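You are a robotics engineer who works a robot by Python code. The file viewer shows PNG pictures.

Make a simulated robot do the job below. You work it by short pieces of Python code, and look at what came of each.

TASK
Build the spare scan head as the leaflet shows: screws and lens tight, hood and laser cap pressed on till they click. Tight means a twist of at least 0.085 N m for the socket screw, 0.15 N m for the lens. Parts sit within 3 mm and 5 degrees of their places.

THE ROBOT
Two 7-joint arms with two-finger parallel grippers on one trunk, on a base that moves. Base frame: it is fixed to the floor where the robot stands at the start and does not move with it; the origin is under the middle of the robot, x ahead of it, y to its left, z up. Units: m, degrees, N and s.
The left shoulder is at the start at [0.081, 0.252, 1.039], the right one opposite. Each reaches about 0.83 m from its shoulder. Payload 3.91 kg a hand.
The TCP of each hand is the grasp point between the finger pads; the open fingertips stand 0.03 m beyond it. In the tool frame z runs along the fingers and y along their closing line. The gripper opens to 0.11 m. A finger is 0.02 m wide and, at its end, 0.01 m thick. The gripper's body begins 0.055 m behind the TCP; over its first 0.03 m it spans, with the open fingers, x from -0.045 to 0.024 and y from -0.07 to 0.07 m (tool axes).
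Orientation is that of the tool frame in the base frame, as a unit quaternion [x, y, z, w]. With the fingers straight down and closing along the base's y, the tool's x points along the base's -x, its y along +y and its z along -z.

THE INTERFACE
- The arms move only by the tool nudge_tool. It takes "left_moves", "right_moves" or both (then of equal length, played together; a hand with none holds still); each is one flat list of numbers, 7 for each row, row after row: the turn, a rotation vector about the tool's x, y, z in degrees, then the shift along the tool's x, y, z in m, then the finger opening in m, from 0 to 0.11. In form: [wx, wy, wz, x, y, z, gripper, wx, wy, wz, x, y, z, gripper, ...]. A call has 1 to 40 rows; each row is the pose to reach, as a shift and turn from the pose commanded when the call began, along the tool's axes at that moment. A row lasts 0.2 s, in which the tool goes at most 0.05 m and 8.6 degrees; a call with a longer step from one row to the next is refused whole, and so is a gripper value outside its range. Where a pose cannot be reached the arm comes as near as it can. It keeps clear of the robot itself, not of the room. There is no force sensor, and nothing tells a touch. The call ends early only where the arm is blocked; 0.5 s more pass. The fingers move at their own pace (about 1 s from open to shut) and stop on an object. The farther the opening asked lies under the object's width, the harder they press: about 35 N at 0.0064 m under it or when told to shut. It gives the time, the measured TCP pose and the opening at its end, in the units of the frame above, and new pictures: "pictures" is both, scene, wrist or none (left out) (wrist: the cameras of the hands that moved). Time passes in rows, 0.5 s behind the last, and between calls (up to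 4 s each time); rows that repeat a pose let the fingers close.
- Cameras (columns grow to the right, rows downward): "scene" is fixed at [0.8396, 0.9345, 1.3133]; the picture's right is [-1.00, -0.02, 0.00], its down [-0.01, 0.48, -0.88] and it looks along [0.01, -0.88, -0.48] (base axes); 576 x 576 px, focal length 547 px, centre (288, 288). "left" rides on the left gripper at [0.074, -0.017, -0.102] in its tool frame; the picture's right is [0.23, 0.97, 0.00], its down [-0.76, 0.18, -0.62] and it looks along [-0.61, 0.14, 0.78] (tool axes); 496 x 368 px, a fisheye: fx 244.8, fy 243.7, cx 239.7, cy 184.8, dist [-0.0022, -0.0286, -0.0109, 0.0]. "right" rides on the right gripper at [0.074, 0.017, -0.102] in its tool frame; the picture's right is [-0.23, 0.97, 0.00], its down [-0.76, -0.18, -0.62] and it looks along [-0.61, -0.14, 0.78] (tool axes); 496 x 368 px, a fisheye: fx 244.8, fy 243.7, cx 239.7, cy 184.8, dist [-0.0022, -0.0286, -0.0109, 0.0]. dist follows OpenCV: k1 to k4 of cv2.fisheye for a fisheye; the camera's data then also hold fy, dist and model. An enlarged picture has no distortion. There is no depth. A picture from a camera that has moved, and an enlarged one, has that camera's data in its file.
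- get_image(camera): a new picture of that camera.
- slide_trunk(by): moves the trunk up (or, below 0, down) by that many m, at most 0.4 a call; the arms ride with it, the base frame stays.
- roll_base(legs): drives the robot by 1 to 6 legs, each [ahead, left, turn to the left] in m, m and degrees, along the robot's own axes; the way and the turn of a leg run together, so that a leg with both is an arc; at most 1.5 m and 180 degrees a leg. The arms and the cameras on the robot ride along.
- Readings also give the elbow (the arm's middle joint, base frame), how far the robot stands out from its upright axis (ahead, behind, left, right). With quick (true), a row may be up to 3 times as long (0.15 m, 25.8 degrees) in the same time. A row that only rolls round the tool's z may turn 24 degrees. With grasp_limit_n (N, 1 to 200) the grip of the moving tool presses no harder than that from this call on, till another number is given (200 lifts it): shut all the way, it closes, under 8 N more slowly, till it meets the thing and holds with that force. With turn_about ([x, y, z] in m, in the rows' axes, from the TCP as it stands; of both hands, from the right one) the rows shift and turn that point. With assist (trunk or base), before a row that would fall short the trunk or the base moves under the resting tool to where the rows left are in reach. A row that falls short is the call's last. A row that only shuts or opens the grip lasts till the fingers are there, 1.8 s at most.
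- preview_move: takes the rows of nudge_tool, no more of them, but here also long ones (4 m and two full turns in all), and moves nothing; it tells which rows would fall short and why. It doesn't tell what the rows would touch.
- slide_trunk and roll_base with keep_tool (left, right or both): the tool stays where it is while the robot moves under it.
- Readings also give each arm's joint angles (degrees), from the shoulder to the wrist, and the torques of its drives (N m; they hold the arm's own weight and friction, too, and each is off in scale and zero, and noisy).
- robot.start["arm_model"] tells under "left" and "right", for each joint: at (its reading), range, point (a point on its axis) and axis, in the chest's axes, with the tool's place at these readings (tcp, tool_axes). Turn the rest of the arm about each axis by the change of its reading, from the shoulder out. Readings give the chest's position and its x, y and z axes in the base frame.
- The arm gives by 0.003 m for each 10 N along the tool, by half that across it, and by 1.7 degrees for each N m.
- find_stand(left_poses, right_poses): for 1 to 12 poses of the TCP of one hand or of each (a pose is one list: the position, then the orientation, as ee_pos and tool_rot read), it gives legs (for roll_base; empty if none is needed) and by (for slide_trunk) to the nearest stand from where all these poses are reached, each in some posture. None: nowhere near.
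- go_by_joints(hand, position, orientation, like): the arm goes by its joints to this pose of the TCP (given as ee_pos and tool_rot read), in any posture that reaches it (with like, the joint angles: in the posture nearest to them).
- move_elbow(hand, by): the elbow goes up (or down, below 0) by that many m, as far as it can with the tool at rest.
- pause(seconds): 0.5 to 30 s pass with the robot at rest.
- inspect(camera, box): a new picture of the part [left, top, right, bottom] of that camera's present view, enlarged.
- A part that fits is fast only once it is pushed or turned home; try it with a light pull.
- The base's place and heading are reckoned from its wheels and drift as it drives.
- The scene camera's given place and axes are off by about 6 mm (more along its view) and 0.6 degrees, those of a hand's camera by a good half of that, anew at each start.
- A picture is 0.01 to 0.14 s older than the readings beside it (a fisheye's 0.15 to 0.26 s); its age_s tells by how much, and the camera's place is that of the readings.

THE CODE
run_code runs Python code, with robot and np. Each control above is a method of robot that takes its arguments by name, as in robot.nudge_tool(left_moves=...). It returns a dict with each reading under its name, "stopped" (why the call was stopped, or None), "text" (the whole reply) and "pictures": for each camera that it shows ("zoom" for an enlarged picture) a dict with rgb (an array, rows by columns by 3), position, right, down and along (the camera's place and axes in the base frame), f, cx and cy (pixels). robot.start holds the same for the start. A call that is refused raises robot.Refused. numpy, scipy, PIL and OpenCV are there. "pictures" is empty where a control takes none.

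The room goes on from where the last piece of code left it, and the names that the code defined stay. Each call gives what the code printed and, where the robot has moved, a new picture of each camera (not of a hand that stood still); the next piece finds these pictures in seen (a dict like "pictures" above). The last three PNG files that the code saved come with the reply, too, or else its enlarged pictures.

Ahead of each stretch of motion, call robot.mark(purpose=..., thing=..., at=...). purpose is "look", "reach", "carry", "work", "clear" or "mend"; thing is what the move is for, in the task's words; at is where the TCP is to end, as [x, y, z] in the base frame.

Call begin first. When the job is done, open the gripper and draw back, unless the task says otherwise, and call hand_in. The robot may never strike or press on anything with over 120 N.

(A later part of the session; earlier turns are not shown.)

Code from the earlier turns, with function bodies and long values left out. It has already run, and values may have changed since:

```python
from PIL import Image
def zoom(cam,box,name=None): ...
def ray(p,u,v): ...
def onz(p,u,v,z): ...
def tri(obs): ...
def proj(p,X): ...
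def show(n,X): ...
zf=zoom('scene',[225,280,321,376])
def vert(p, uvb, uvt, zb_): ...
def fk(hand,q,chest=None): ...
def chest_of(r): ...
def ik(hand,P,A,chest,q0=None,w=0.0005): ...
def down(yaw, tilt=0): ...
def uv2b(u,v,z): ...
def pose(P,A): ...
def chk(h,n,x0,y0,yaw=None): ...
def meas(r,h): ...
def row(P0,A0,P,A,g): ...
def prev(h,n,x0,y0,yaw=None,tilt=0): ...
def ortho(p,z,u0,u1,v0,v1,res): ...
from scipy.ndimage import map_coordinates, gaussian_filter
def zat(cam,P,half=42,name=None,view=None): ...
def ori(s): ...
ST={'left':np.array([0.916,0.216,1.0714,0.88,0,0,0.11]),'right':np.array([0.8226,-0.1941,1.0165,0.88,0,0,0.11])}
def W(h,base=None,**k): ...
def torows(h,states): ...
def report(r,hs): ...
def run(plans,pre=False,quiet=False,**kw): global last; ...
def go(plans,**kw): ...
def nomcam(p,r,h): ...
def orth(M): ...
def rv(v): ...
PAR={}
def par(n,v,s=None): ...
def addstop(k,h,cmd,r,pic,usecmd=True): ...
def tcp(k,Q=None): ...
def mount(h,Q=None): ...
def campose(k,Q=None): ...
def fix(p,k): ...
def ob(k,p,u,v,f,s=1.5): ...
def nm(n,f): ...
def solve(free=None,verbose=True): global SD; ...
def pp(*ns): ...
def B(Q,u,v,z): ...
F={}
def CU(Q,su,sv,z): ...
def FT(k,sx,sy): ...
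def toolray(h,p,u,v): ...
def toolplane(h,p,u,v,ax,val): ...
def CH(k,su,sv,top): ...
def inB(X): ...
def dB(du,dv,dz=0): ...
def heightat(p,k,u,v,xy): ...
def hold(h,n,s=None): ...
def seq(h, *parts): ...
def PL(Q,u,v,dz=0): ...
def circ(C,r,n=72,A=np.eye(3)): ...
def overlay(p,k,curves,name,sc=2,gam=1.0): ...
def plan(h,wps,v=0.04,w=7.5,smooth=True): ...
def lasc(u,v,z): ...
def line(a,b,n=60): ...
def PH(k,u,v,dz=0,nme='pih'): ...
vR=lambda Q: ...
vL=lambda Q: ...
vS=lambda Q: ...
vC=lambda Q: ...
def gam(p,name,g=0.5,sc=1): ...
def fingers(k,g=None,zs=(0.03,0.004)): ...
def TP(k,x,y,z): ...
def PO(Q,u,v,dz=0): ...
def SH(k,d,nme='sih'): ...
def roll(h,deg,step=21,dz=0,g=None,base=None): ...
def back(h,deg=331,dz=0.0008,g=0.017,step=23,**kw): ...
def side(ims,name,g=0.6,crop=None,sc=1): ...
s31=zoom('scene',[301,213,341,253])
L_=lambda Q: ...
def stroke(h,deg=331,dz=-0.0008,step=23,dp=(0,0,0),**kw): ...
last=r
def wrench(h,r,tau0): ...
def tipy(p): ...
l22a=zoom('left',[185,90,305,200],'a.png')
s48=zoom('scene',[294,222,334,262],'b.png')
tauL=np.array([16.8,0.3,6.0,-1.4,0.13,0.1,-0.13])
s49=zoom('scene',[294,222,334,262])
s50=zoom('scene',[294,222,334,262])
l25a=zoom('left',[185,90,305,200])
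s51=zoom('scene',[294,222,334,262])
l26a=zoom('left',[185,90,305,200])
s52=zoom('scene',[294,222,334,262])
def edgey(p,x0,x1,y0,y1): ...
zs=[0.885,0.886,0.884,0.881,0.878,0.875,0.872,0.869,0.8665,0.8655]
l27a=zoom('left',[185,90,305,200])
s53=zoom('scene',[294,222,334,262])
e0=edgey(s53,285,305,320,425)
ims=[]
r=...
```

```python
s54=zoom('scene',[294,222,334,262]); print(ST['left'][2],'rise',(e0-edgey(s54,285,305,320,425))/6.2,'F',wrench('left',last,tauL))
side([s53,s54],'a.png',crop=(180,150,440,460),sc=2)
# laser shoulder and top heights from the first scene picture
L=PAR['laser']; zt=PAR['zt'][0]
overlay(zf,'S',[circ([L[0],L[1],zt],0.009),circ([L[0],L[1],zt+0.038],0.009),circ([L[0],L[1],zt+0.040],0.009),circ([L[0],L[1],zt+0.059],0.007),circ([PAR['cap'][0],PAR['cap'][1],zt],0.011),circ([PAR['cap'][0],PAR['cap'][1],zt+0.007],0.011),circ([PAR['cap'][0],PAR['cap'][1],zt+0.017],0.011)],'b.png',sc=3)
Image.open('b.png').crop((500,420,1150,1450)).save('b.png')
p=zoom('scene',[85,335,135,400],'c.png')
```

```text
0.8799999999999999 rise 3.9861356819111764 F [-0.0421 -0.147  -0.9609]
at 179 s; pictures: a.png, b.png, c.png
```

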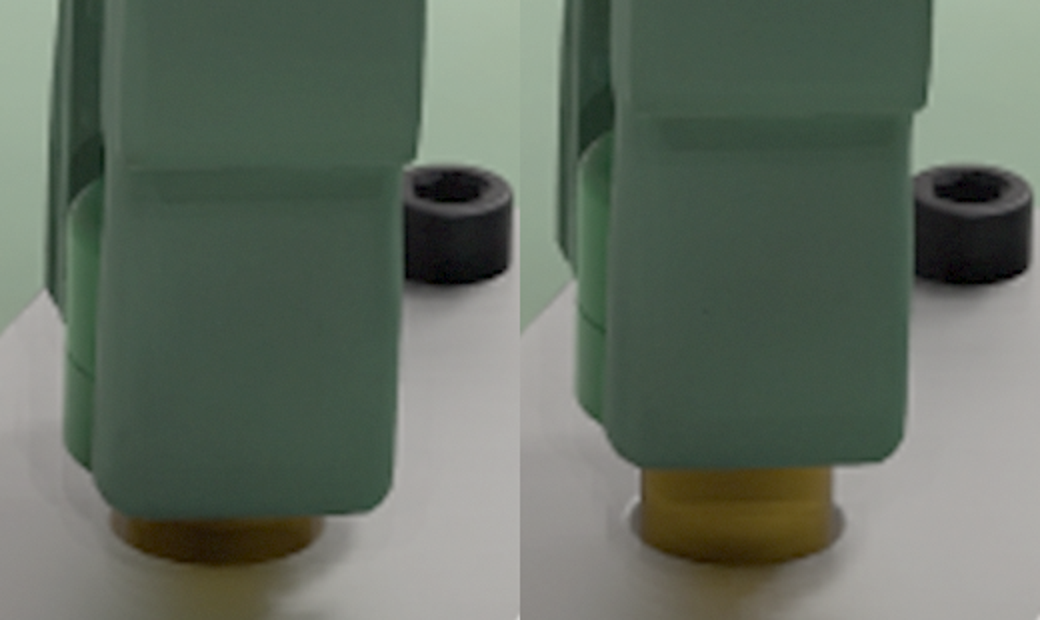

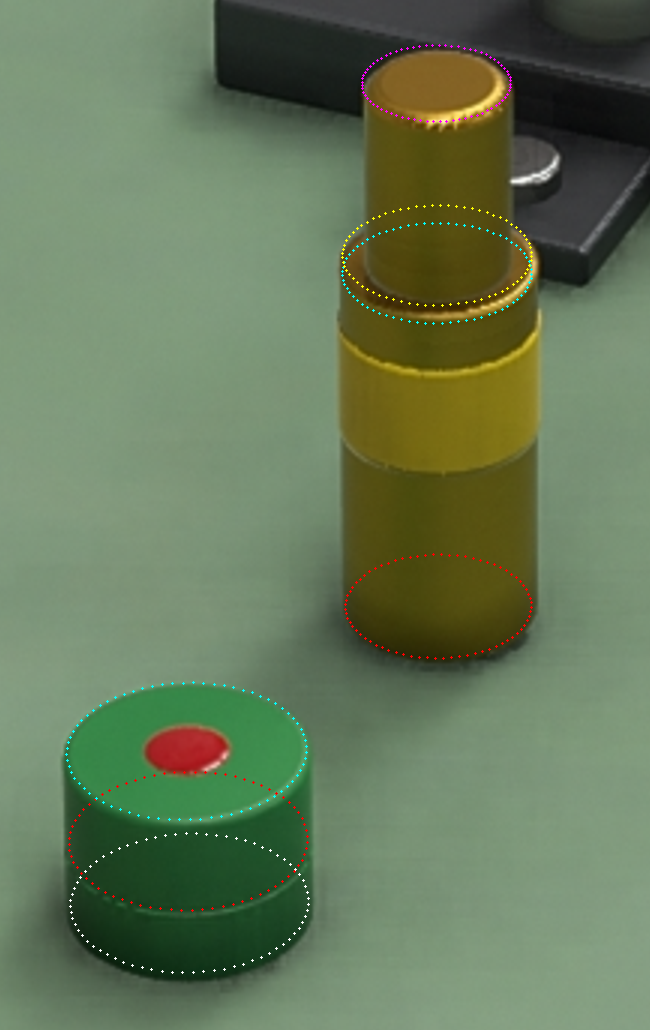

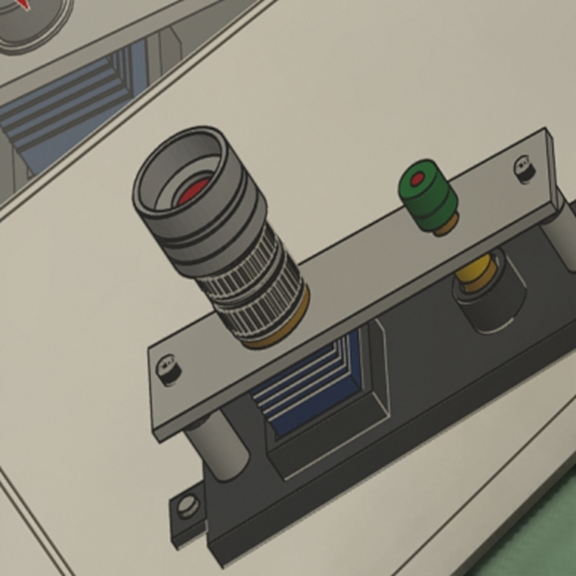

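```python
side([s48,s52,s54],'a.png',crop=(220,330,360,450),sc=3,g=0.5)
l28=zoom('left',[222,112,266,156]); gam(l28,'b.png',0.55)
side([l22a,l26a],'c.png',crop=(170,160,300,240),sc=4,g=0.5)
```

```text
at 179 s; pictures: a.png, b.png, c.png
```

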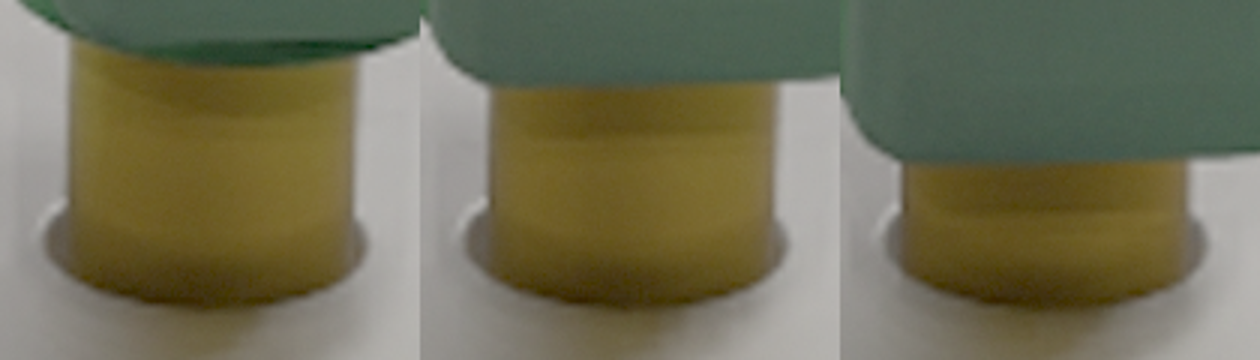

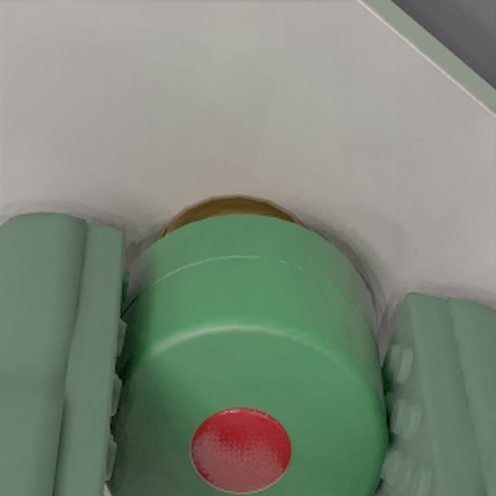

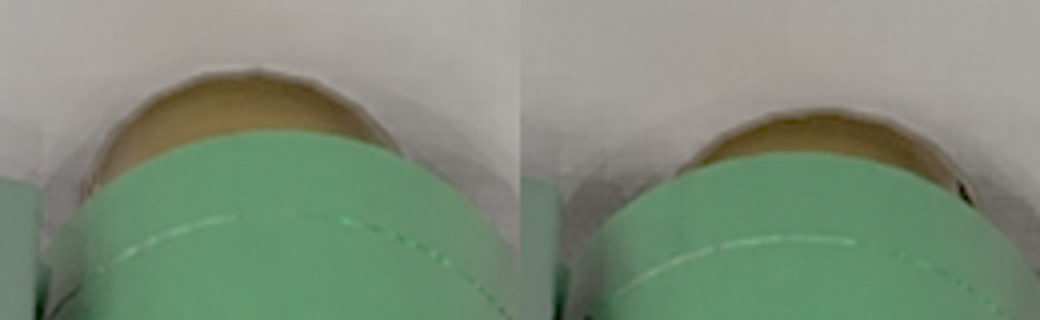

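```python
robot.mark(purpose="mend",thing="laser cap",at=[0.791,-0.105,0.877])
r=go({'left':np.array([W('left',dz=d) for d in(0.003,0.008,0.012,0.013,0.013)])})
print('F',wrench('left',r,tauL))
s55=zoom('scene',[301,213,341,253]); l29=zoom('left',[185,90,305,200]); side([s31,s55],'a.png',crop=(100,330,300,576),sc=3,g=0.6); gam(l29,'b.png',0.7)
```

```text
left cmd [ 0.7908 -0.1048  0.893   5.      0.      0.      0.    ] | err mm [1.  0.3 1.6] deg [0.   0.   0.04] | grip 0.0219
   q [128.4, -3.3, -89.3, 101.7, -84.5, 89.1, -70.8] tau [16.22, -0.1, 5.95, -1.88, 0.14, 0.09, -0.14]
   t 179.8 stopped None chest [0.4963, -0.0068, 1.0628]
F [-0.0242 -0.4554 -1.0471]
at 180 s; pictures: scene, left, a.png, b.png
```

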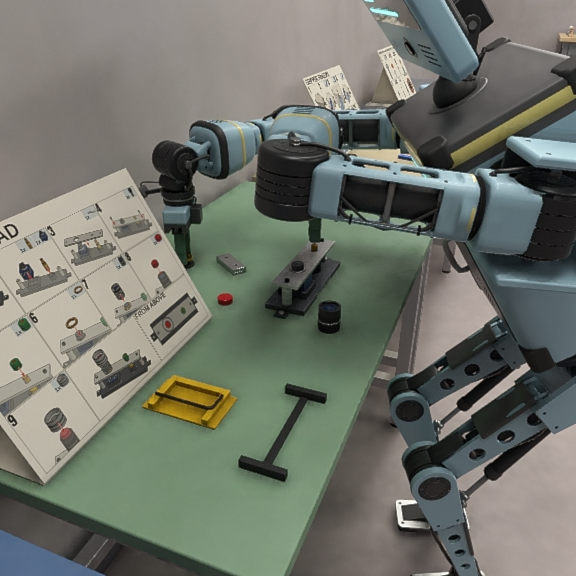

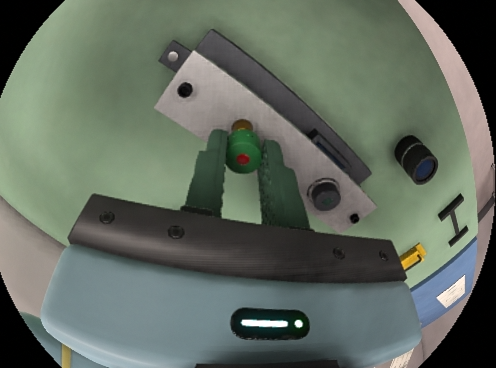

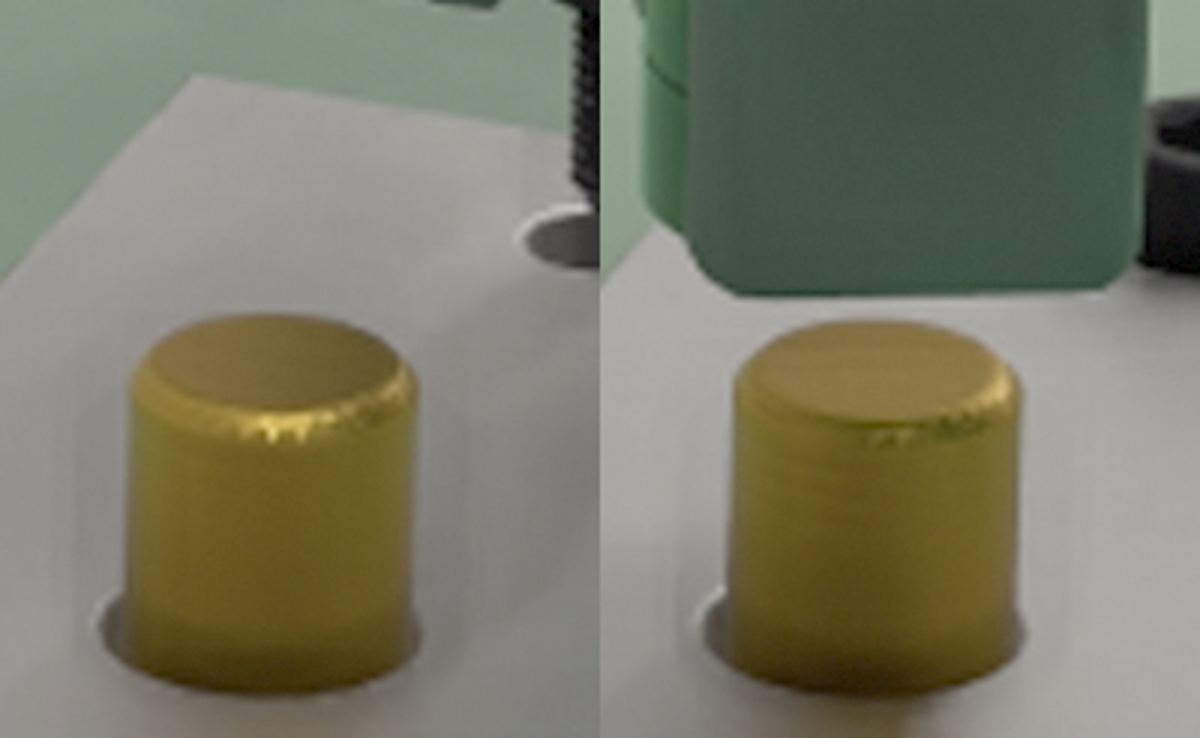

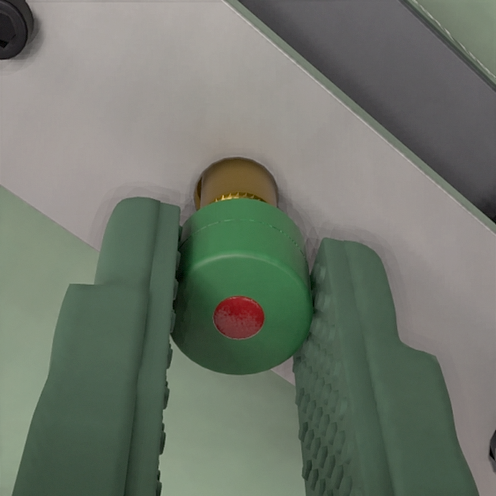

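```python
r=go({'left':np.array([W('left',z=z,dx=-0.0003,dy=0.0002) for z in(0.890,0.886,0.883,0.8805,0.8795)])},quiet=True)
curve=[]
for i in range(9):
    s=zoom('scene',[294,222,334,262]); rise=(e0-edgey(s,285,305,320,425))/6.2; Fz=wrench('left',r,tauL); curve.append((ST['left'][2],rise,Fz[2]))
    print(round(ST['left'][2],4),'above seat mm',round(rise,2),'F',Fz)
    if Fz[2]<-20 or i==8: break
    r=go({'left':np.array([W('left',dz=-0.0015)])},quiet=True)
s56=s; side([s53,s56],'a.png',crop=(180,150,440,460),sc=2)
```

```text
0.8795 above seat mm 6.95 F [-0.6344 -1.4678 -7.6934]
0.878 above seat mm 6.47 F [ -0.6073  -2.4091 -11.5806]
0.8765 above seat mm 1.58 F [-0.4546 -1.1183 -6.1093]
0.875 above seat mm 1.37 F [-0.2232 -1.7509 -9.3591]
0.8735 above seat mm 0.96 F [ -0.546   -0.5364 -10.6875]
0.872 above seat mm 0.79 F [-1.0183 -1.3075 -9.9061]
0.8705 above seat mm 0.08 F [ -0.4787  -1.6047 -12.6034]
0.869 above seat mm 0.1 F [ -0.376   -2.5839 -17.7189]
0.8675 above seat mm 0.14 F [ -0.2541  -2.8958 -19.9853]
at 184 s; pictures: scene, left, a.png
```

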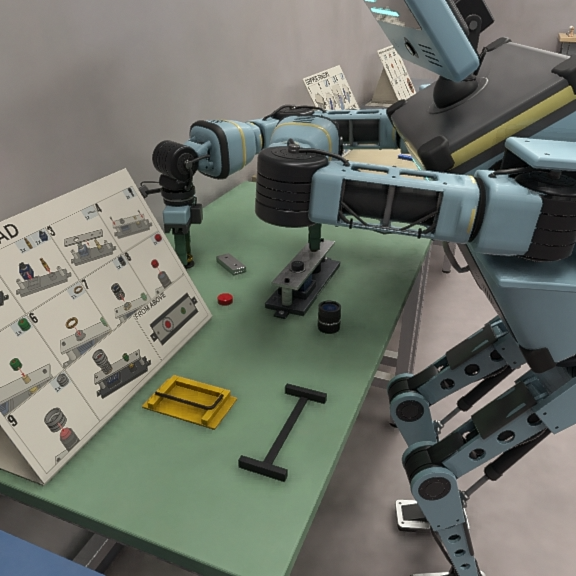

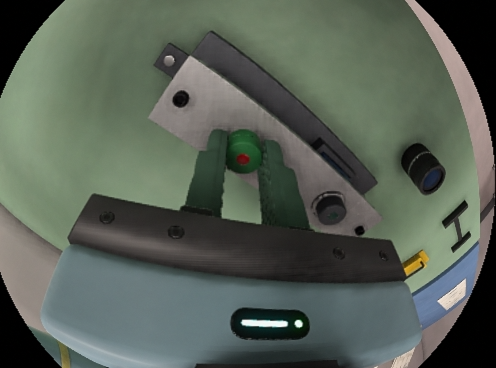

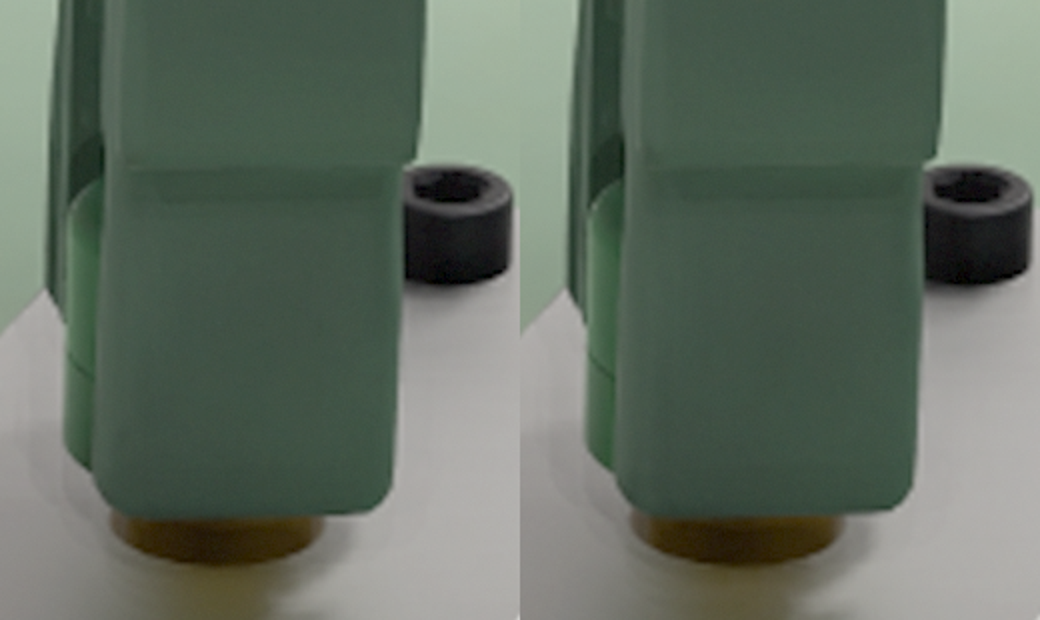

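```python
robot.mark(purpose="work",thing="laser cap",at=[0.791,-0.105,0.877])
r=go({'left':np.array([W('left',z=z) for z in(0.871,0.874,0.8755,0.8762)])},quiet=True)
for i in range(6):
    s=zoom('scene',[294,222,334,262]); rise=(e0-edgey(s,285,305,320,425))/6.2; Fz=wrench('left',r,tauL)
    print(round(ST['left'][2],4),'rise mm',round(rise,2),'F',Fz)
    if rise>0.9 or Fz[2]>3 or i==5: break
    r=go({'left':np.array([W('left',dz=0.0006)])},quiet=True)
s57=s
r=go({'left':np.array([W('left',g=0.04)]*2)})
s58=zoom('scene',[294,222,334,262]); side([s56,s57,s58],'a.png',crop=(190,200,340,460),sc=3)
```

```text
0.8762 rise mm 0.31 F [-0.4432  0.2326 -0.4998]
0.8768 rise mm 0.15 F [-1.5174  1.2409 -0.9036]
0.8774 rise mm 0.2 F [-0.4661 -0.8487  1.5662]
0.878 rise mm 0.36 F [-0.2086 -0.0223  4.9128]
left cmd [ 0.7905 -0.1046  0.878   5.      0.      0.      0.04  ] | err mm [0.6 0.2 1.3] deg [-0.23 -0.01  0.04] | grip 0.0397
   q [127.0, -3.4, -90.7, 101.9, -86.2, 88.0, -70.7] tau [16.35, 0.02, 5.96, -1.5, 0.12, 0.12, -0.14]
   t 187.2 stopped None chest [0.4963, -0.0067, 1.0628]
at 187 s; pictures: scene, left, a.png
```

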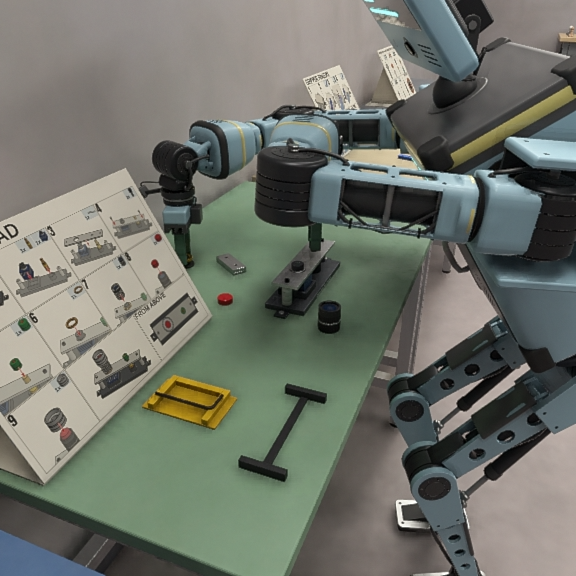

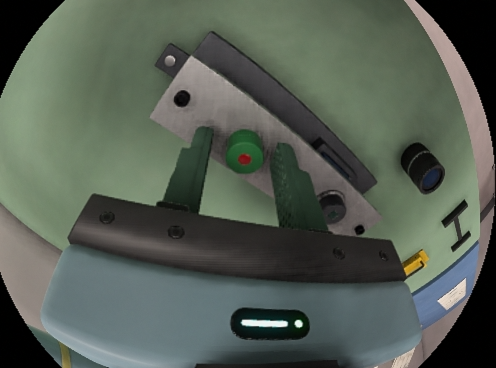

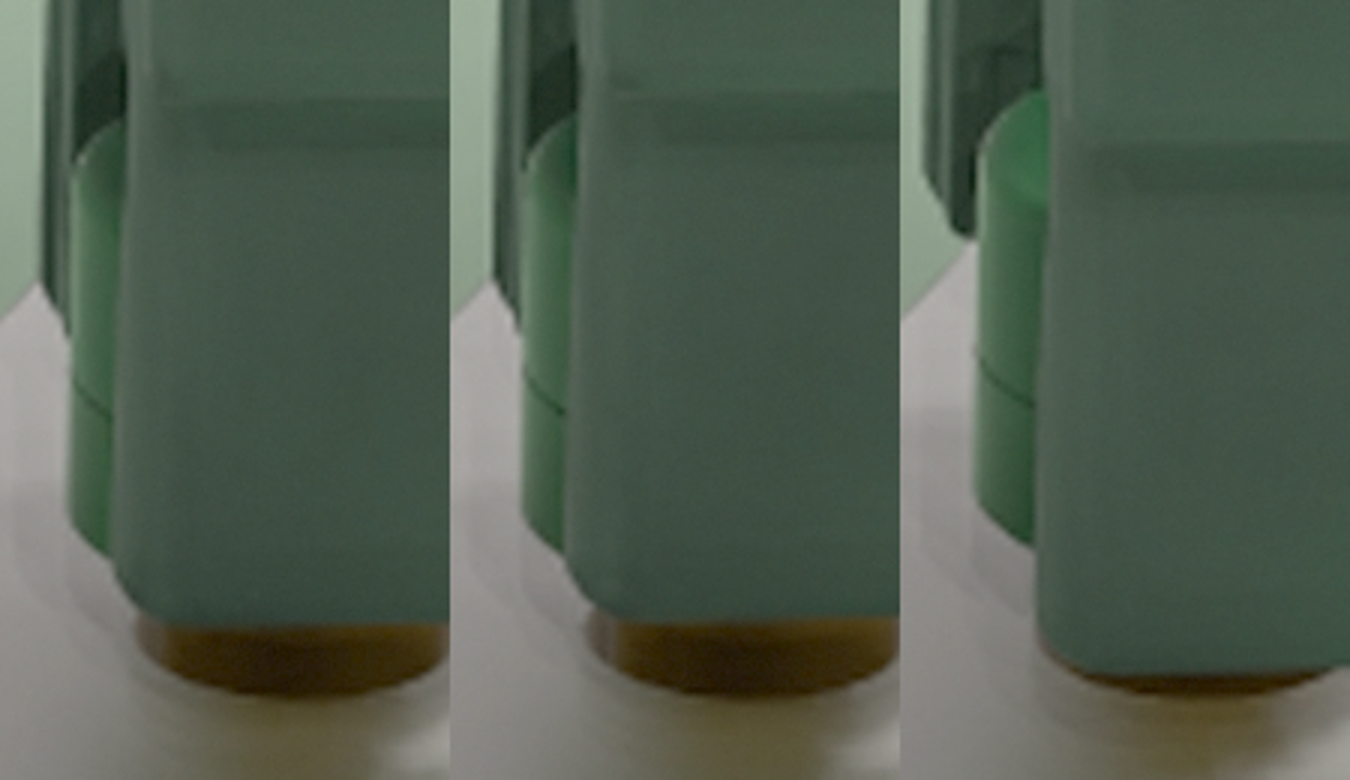

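```python
r=robot.pause(seconds=0.5); last=r
s59=zoom('scene',[294,222,334,262])
robot.mark(purpose="work",thing="laser cap",at=[0.791,-0.105,0.876])
r=go({'left':np.array([W('left',dz=-0.0005),W('left',dz=-0.0005,g=0)]+[W('left',z=z,g=0) for z in(0.876,0.874,0.872,0.870,0.868,0.867)])})
print('F',wrench('left',r,tauL)); s60=zoom('scene',[294,222,334,262])
r=go({'left':np.array([W('left',z=z) for z in(0.870,0.873,0.8745)]+[W('left',z=0.8745,g=0.04)]*2)})
s61=zoom('scene',[294,222,334,262]); side([s56,s59,s60,s61],'a.png',crop=(200,220,300,440),sc=3)
```

```text
left cmd [ 0.7905 -0.1046  0.867   5.      0.      0.      0.    ] | err mm [ 0.6 -0.1 10.4] deg [-0.33 -0.24  0.04] | grip 0.0219
   q [126.8, -3.3, -90.8, 102.0, -86.6, 87.9, -70.6] tau [9.12, -0.76, 1.23, -0.97, -0.03, -0.26, -0.11]
   t 189.6 stopped None chest [0.4943, -0.0067, 1.0637]
F [ -0.3994  -2.8146 -20.4247]
left cmd [ 0.7905 -0.1046  0.8745  5.      0.      0.      0.04  ] | err mm [ 1.9 -0.7  1.6] deg [0.   0.   0.04] | grip 0.0399
   q [126.6, -3.5, -91.1, 101.9, -86.5, 88.0, -70.6] tau [16.55, 0.56, 5.9, -1.17, 0.14, 0.08, -0.14]
   t 190.9 stopped None chest [0.4953, -0.0071, 1.0638]
at 191 s; pictures: scene, left, a.png
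```

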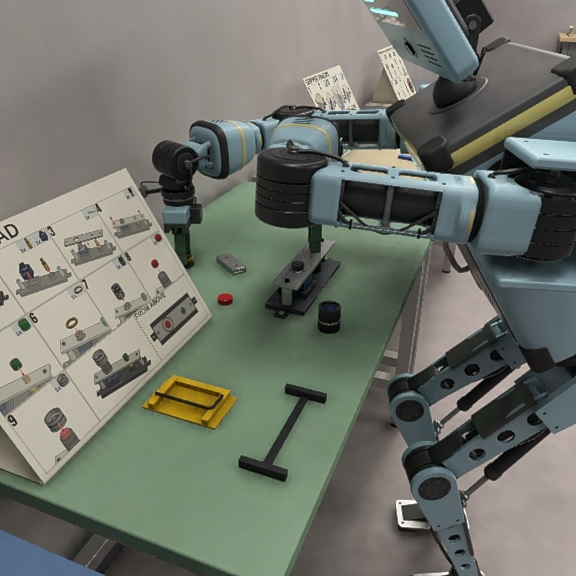

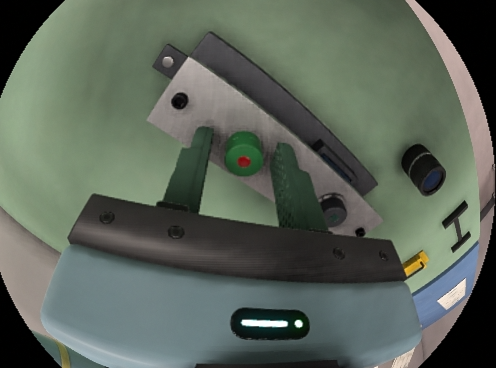

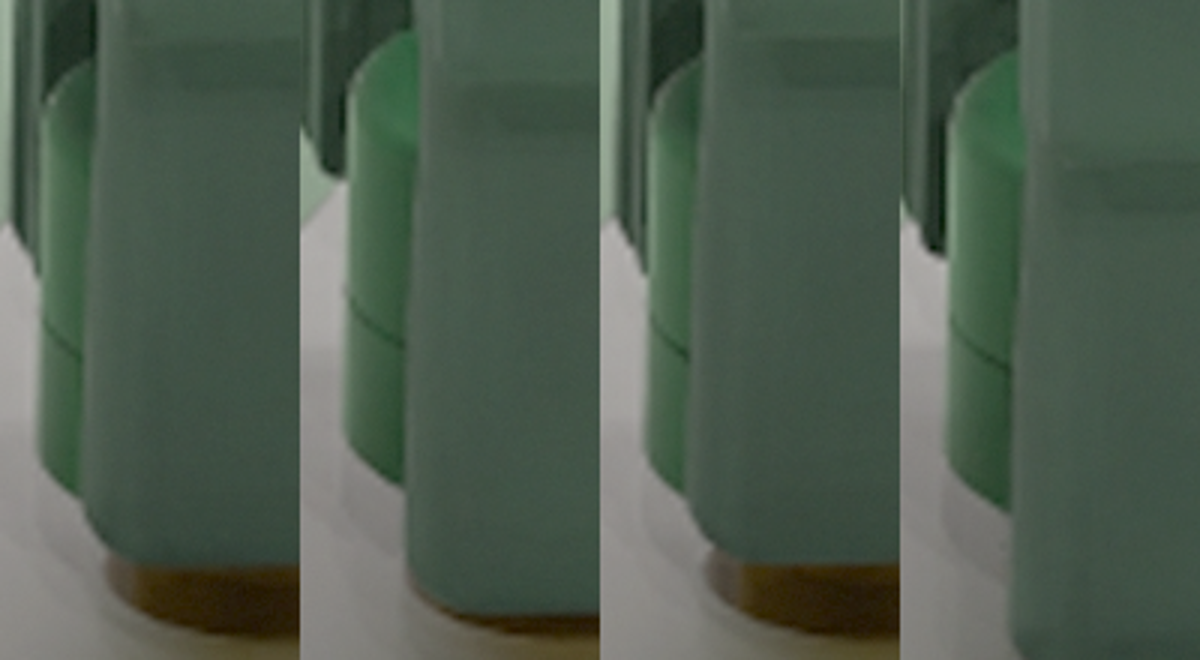

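```python
robot.mark(purpose="mend",thing="laser cap",at=[0.791,-0.105,0.876])
r=go({'left':np.array([W('left',z=0.876),W('left',z=0.876,g=0)]+[W('left',z=0.878,g=0),W('left',z=0.880,g=0),W('left',z=0.880,g=0)])},quiet=True)
s62=zoom('scene',[294,222,334,262]); print('pull',wrench('left',r,tauL))
r=go({'left':np.array([W('left',z=z) for z in(0.884,0.889,0.892,0.892)])},quiet=True)
L30=robot.get_image(camera='left')['pictures']['left']; print(addstop('L30','left',ST['left'],last,L30))
s63=zoom('scene',[294,222,334,262]); l30=zoom('left',[205,105,285,185]); side([s61,s62,s63],'a.png',crop=(200,170,400,440),sc=2); gam(l30,'b.png',0.7,2)
```

```text
pull [-0.2263 -0.544  -2.5991]
[[ 0.0017  0.0023  0.0018  0.005  -0.1145  0.0438]
 [ 0.0016 -0.0002  0.0011 -0.0628 -0.1145  0.0193]
 [ 0.      0.      0.      0.      0.      0.    ]]
at 193 s; pictures: scene, left, a.png, b.png
```

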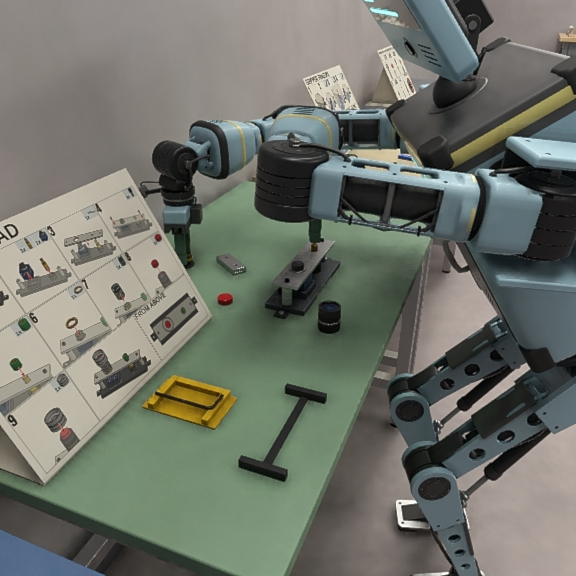

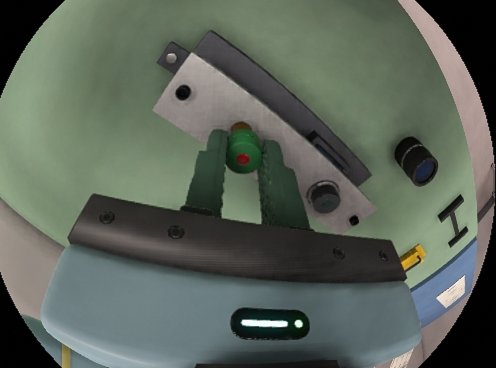

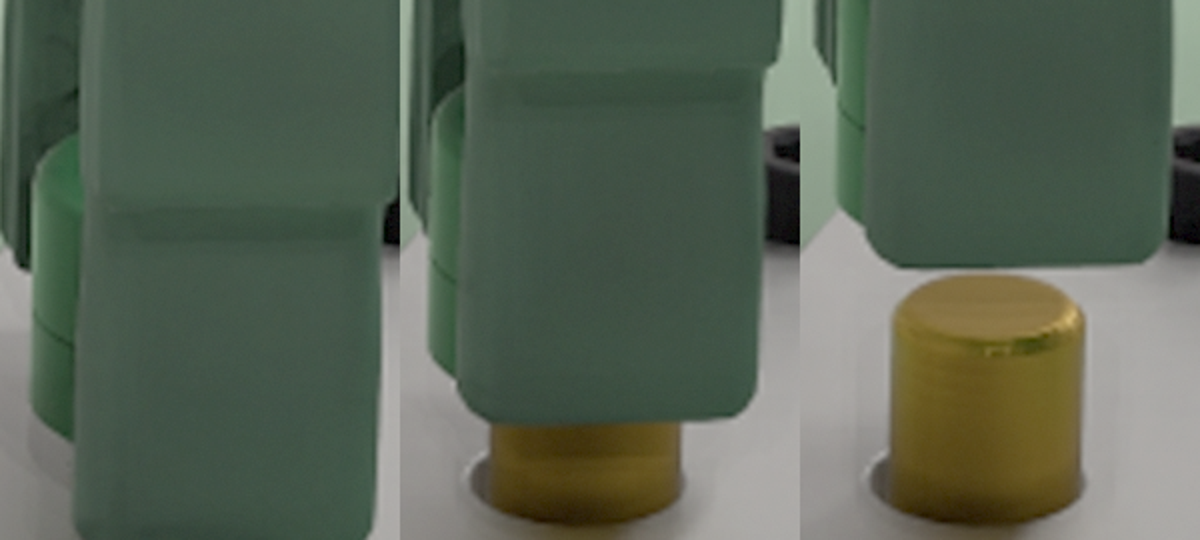

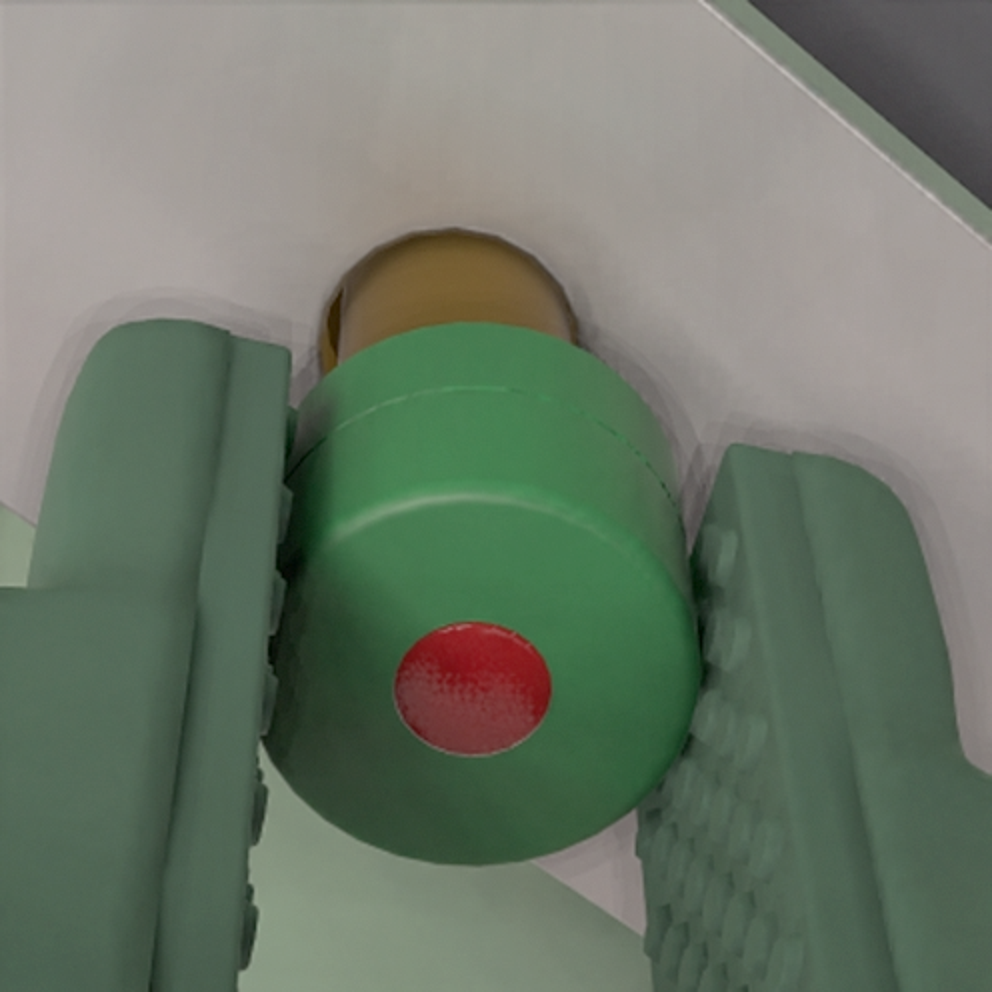

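```python
robot.mark(purpose="work",thing="laser cap",at=[0.791,-0.105,0.876])
r=go({'left':np.array([W('left',p=[0.7909,-0.1052,z]) for z in(0.889,0.886,0.883,0.880,0.8775,0.875,0.8725,0.870,0.868,0.8665)])})
print('F',wrench('left',r,tauL)); s64=zoom('scene',[294,222,334,262]); side([s60,s64],'a.png',crop=(200,220,400,440),sc=3)
```

```text
left cmd [ 0.7909 -0.1052  0.8665  5.      0.      0.      0.    ] | err mm [ 0.6  0.  10.1] deg [-0.1  -0.23  0.04] | grip 0.0219
   q [126.6, -3.5, -90.8, 101.8, -86.7, 88.2, -70.6] tau [7.91, -1.1, 0.29, -1.22, -0.07, -0.42, -0.13]
   t 195.6 stopped None chest [0.4952, -0.0076, 1.0634]
F [ -0.3313  -3.7553 -24.1904]
at 196 s; pictures: scene, left, a.png
```

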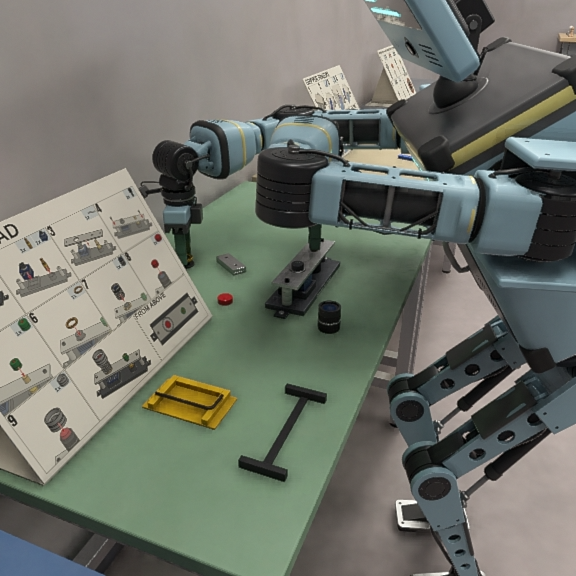

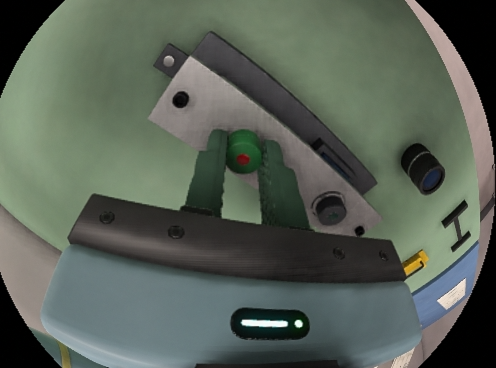

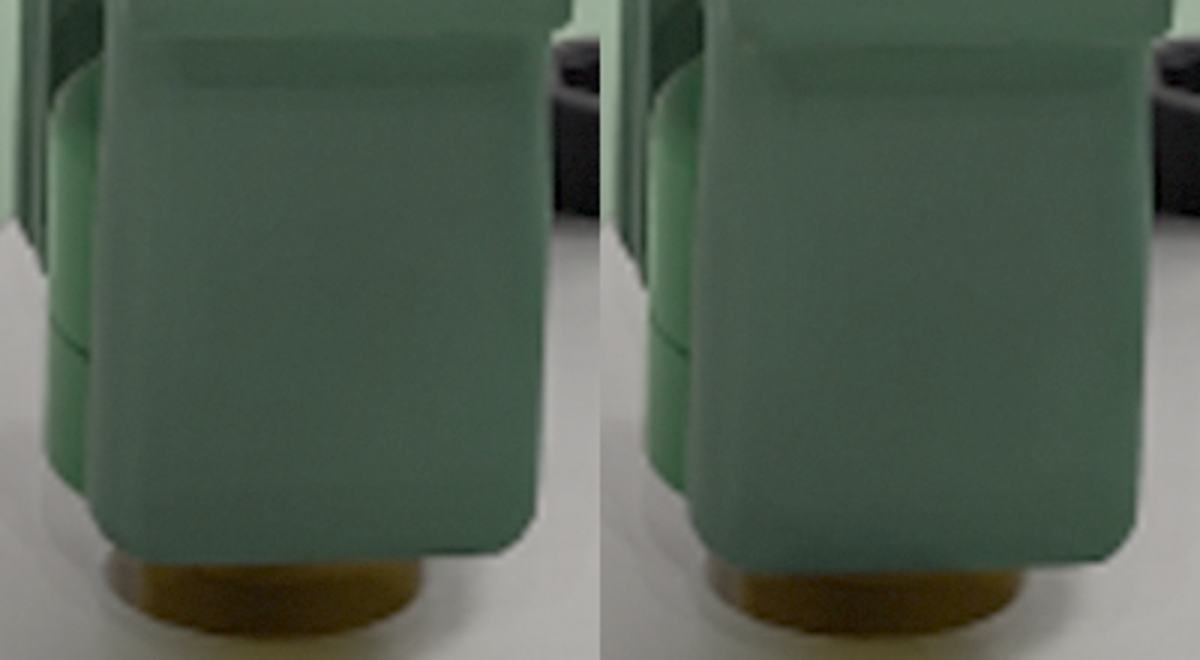

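```python
import inspect as _i
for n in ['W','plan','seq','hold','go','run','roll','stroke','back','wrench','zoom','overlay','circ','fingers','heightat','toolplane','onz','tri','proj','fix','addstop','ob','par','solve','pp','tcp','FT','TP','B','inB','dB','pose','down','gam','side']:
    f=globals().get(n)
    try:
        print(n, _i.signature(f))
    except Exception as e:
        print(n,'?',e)
print(ST)
print({k:np.round(v,4) for k,v in PAR.items() if len(np.atleast_1d(v))<=3})
print(F.keys())
```

```text
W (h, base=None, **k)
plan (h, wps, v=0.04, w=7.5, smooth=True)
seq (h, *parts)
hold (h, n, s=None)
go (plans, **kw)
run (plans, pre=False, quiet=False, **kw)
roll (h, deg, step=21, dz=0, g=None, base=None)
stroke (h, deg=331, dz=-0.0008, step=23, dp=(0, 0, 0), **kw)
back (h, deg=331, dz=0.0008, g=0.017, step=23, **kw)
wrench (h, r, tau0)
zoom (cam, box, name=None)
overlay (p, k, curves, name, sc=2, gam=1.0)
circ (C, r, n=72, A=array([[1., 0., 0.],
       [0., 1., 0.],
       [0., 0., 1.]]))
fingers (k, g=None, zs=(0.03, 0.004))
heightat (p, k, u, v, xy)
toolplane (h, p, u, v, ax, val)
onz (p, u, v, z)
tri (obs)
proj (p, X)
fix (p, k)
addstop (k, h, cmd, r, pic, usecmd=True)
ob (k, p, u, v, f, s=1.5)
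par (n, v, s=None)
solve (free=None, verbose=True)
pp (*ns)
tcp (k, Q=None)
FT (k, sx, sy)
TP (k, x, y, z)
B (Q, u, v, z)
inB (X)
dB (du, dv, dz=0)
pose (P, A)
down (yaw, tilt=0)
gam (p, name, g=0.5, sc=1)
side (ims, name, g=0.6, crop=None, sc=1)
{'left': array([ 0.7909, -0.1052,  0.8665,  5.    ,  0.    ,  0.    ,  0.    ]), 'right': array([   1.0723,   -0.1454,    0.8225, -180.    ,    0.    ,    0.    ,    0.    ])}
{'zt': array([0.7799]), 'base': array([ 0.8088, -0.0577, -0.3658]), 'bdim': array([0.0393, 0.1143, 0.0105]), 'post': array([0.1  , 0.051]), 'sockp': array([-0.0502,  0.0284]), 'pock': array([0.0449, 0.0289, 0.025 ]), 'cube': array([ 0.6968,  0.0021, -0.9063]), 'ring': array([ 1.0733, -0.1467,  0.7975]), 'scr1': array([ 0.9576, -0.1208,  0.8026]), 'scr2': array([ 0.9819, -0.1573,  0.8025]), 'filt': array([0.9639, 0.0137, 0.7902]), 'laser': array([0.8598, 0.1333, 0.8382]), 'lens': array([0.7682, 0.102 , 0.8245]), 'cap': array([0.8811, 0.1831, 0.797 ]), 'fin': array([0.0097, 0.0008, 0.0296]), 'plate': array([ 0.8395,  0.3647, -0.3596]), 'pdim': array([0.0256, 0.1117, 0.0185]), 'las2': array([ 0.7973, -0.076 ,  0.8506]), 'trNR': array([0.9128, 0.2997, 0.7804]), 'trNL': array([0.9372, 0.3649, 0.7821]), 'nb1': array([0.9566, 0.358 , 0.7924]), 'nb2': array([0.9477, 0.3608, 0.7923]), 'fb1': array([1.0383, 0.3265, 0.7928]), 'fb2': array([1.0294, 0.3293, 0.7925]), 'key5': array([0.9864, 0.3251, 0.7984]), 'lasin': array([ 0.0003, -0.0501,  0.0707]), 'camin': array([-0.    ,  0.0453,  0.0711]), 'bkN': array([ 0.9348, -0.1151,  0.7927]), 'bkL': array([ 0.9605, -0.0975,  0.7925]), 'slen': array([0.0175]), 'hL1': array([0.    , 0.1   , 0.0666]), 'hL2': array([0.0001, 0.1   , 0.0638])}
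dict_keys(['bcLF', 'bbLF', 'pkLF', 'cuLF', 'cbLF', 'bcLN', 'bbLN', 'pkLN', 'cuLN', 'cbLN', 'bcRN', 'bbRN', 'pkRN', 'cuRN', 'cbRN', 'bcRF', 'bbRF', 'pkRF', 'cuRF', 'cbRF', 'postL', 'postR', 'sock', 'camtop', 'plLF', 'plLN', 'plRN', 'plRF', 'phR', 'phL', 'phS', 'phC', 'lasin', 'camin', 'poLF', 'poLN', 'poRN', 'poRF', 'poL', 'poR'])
at 196 s; pictures: none, as the robot has not moved
```

```python
import dis
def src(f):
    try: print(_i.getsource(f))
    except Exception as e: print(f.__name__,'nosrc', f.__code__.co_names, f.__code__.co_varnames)
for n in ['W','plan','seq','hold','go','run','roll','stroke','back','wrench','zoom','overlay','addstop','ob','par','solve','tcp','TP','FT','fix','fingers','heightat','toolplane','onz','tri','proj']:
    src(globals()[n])
p=robot.get_image(camera='scene')
print(p.keys())
from PIL import Image
Image.fromarray(p['pictures']['scene']['rgb']).resize((1152,1152),Image.LANCZOS).save('s.png')
```

```text
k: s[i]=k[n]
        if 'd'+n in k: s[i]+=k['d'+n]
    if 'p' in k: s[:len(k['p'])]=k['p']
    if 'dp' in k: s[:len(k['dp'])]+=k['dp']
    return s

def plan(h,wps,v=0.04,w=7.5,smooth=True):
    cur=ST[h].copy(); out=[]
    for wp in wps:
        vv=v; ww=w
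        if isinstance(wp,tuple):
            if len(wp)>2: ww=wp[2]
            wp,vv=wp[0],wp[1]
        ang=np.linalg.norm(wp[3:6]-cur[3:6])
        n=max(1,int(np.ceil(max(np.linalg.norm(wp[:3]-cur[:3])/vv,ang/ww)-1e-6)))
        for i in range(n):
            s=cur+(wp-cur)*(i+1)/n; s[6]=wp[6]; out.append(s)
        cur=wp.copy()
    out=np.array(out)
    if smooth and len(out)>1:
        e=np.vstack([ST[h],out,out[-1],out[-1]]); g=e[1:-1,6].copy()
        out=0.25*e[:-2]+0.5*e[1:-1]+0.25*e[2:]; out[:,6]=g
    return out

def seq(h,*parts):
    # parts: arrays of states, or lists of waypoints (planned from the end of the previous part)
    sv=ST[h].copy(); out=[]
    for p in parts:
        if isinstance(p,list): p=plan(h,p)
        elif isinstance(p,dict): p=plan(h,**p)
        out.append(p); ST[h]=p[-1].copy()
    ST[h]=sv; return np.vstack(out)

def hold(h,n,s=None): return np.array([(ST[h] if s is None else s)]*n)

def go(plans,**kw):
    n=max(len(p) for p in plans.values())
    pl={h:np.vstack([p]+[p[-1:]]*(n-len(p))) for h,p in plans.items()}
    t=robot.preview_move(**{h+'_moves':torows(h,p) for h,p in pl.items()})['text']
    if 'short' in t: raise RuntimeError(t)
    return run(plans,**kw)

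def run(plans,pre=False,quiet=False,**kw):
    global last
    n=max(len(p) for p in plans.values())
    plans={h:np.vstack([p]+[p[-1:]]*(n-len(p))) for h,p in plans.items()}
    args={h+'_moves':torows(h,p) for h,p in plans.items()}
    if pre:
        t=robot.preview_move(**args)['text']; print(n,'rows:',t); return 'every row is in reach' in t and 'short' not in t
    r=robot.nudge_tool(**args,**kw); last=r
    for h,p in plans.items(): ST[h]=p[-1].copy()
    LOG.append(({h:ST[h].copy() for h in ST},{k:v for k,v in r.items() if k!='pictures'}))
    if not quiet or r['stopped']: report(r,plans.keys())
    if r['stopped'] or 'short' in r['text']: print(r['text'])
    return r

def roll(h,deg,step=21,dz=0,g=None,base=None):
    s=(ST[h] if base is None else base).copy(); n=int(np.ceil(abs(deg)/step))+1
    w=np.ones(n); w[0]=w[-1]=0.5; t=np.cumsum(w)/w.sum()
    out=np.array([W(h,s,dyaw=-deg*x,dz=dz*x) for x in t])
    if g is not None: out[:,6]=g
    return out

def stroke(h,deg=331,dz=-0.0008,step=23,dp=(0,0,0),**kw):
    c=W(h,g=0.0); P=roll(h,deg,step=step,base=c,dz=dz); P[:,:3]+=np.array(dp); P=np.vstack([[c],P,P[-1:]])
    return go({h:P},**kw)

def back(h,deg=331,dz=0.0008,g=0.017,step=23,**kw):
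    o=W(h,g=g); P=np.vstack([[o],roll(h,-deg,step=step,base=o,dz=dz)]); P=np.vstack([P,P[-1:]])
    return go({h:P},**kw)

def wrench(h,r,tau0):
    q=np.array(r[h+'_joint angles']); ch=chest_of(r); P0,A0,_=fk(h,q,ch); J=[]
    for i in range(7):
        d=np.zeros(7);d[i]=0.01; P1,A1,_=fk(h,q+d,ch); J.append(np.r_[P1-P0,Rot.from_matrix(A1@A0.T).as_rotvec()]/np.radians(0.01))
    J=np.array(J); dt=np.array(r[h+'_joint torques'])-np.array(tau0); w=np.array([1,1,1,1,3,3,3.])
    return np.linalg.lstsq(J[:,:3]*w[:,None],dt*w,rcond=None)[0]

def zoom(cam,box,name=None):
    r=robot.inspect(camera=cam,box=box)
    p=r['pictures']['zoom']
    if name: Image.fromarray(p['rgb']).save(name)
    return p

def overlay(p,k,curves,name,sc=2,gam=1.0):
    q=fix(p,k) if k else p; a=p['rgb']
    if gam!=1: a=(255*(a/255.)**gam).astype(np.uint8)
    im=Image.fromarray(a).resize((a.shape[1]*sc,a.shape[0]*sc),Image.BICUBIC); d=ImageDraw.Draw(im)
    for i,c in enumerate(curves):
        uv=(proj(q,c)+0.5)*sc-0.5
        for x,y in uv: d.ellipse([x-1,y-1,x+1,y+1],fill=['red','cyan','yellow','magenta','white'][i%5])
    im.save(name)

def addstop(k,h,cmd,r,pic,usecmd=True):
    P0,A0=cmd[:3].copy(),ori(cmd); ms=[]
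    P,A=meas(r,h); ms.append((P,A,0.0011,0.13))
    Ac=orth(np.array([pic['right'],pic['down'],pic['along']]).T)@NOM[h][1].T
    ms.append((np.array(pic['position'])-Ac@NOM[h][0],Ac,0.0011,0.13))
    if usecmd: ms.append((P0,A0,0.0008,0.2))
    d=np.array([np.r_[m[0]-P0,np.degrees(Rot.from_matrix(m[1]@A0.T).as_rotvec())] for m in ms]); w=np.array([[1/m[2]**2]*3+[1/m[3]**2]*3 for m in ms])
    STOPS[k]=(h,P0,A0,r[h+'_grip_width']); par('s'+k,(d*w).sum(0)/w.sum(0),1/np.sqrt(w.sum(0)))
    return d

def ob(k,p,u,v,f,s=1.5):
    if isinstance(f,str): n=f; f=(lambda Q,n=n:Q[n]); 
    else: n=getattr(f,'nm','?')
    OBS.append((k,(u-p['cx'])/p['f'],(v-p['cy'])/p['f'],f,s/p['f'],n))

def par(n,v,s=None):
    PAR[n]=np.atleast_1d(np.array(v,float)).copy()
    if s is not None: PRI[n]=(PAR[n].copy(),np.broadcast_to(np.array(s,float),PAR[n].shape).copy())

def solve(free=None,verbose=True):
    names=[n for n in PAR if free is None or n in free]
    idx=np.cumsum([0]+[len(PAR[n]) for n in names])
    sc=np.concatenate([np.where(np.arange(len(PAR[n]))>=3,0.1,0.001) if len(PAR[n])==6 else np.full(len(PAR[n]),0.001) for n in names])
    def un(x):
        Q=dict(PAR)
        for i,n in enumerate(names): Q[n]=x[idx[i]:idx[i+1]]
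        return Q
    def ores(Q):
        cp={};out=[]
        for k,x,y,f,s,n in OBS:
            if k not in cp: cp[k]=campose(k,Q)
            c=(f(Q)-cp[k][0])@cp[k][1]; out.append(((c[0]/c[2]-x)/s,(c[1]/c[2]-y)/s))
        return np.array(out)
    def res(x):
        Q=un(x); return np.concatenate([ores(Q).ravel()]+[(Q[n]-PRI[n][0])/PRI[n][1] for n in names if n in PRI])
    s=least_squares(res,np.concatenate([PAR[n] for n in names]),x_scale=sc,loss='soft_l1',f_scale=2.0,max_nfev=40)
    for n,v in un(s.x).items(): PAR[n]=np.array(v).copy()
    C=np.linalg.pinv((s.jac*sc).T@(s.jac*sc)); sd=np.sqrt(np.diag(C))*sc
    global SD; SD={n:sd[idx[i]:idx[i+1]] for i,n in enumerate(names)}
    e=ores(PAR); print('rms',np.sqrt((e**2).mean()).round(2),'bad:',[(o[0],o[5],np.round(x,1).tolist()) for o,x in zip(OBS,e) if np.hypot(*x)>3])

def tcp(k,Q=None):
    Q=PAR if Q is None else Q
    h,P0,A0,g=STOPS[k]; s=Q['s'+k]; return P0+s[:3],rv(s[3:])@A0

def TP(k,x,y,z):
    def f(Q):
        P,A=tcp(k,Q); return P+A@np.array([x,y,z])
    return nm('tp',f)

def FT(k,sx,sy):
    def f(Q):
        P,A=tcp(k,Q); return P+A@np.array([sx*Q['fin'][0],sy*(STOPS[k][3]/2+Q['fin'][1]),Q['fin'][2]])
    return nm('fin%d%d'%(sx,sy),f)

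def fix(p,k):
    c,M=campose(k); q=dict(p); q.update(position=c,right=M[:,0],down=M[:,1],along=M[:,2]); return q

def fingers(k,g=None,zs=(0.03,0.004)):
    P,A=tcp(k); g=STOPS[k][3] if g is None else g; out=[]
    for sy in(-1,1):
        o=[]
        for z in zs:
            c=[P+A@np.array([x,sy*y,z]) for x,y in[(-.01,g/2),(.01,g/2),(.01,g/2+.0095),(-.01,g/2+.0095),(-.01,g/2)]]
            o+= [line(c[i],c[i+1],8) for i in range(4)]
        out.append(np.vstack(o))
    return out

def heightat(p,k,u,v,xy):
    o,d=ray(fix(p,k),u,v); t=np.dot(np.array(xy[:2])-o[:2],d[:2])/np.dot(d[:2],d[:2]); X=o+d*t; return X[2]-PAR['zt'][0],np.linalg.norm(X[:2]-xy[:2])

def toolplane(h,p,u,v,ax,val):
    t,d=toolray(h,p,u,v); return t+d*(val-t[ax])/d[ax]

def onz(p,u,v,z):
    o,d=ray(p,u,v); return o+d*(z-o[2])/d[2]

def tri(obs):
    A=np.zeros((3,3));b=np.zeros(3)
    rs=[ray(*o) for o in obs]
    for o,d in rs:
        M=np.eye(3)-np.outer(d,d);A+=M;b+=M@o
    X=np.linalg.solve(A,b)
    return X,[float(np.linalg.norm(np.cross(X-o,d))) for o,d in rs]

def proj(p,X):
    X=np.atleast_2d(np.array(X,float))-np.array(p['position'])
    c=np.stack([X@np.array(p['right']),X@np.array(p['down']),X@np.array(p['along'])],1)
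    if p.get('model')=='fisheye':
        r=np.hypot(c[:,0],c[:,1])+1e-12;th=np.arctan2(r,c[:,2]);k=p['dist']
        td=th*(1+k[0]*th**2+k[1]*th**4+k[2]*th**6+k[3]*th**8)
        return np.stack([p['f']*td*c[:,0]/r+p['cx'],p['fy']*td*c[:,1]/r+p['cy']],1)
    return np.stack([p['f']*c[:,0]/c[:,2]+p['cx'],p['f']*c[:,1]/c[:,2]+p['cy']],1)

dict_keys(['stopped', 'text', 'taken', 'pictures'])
at 196 s; pictures: s.png
```

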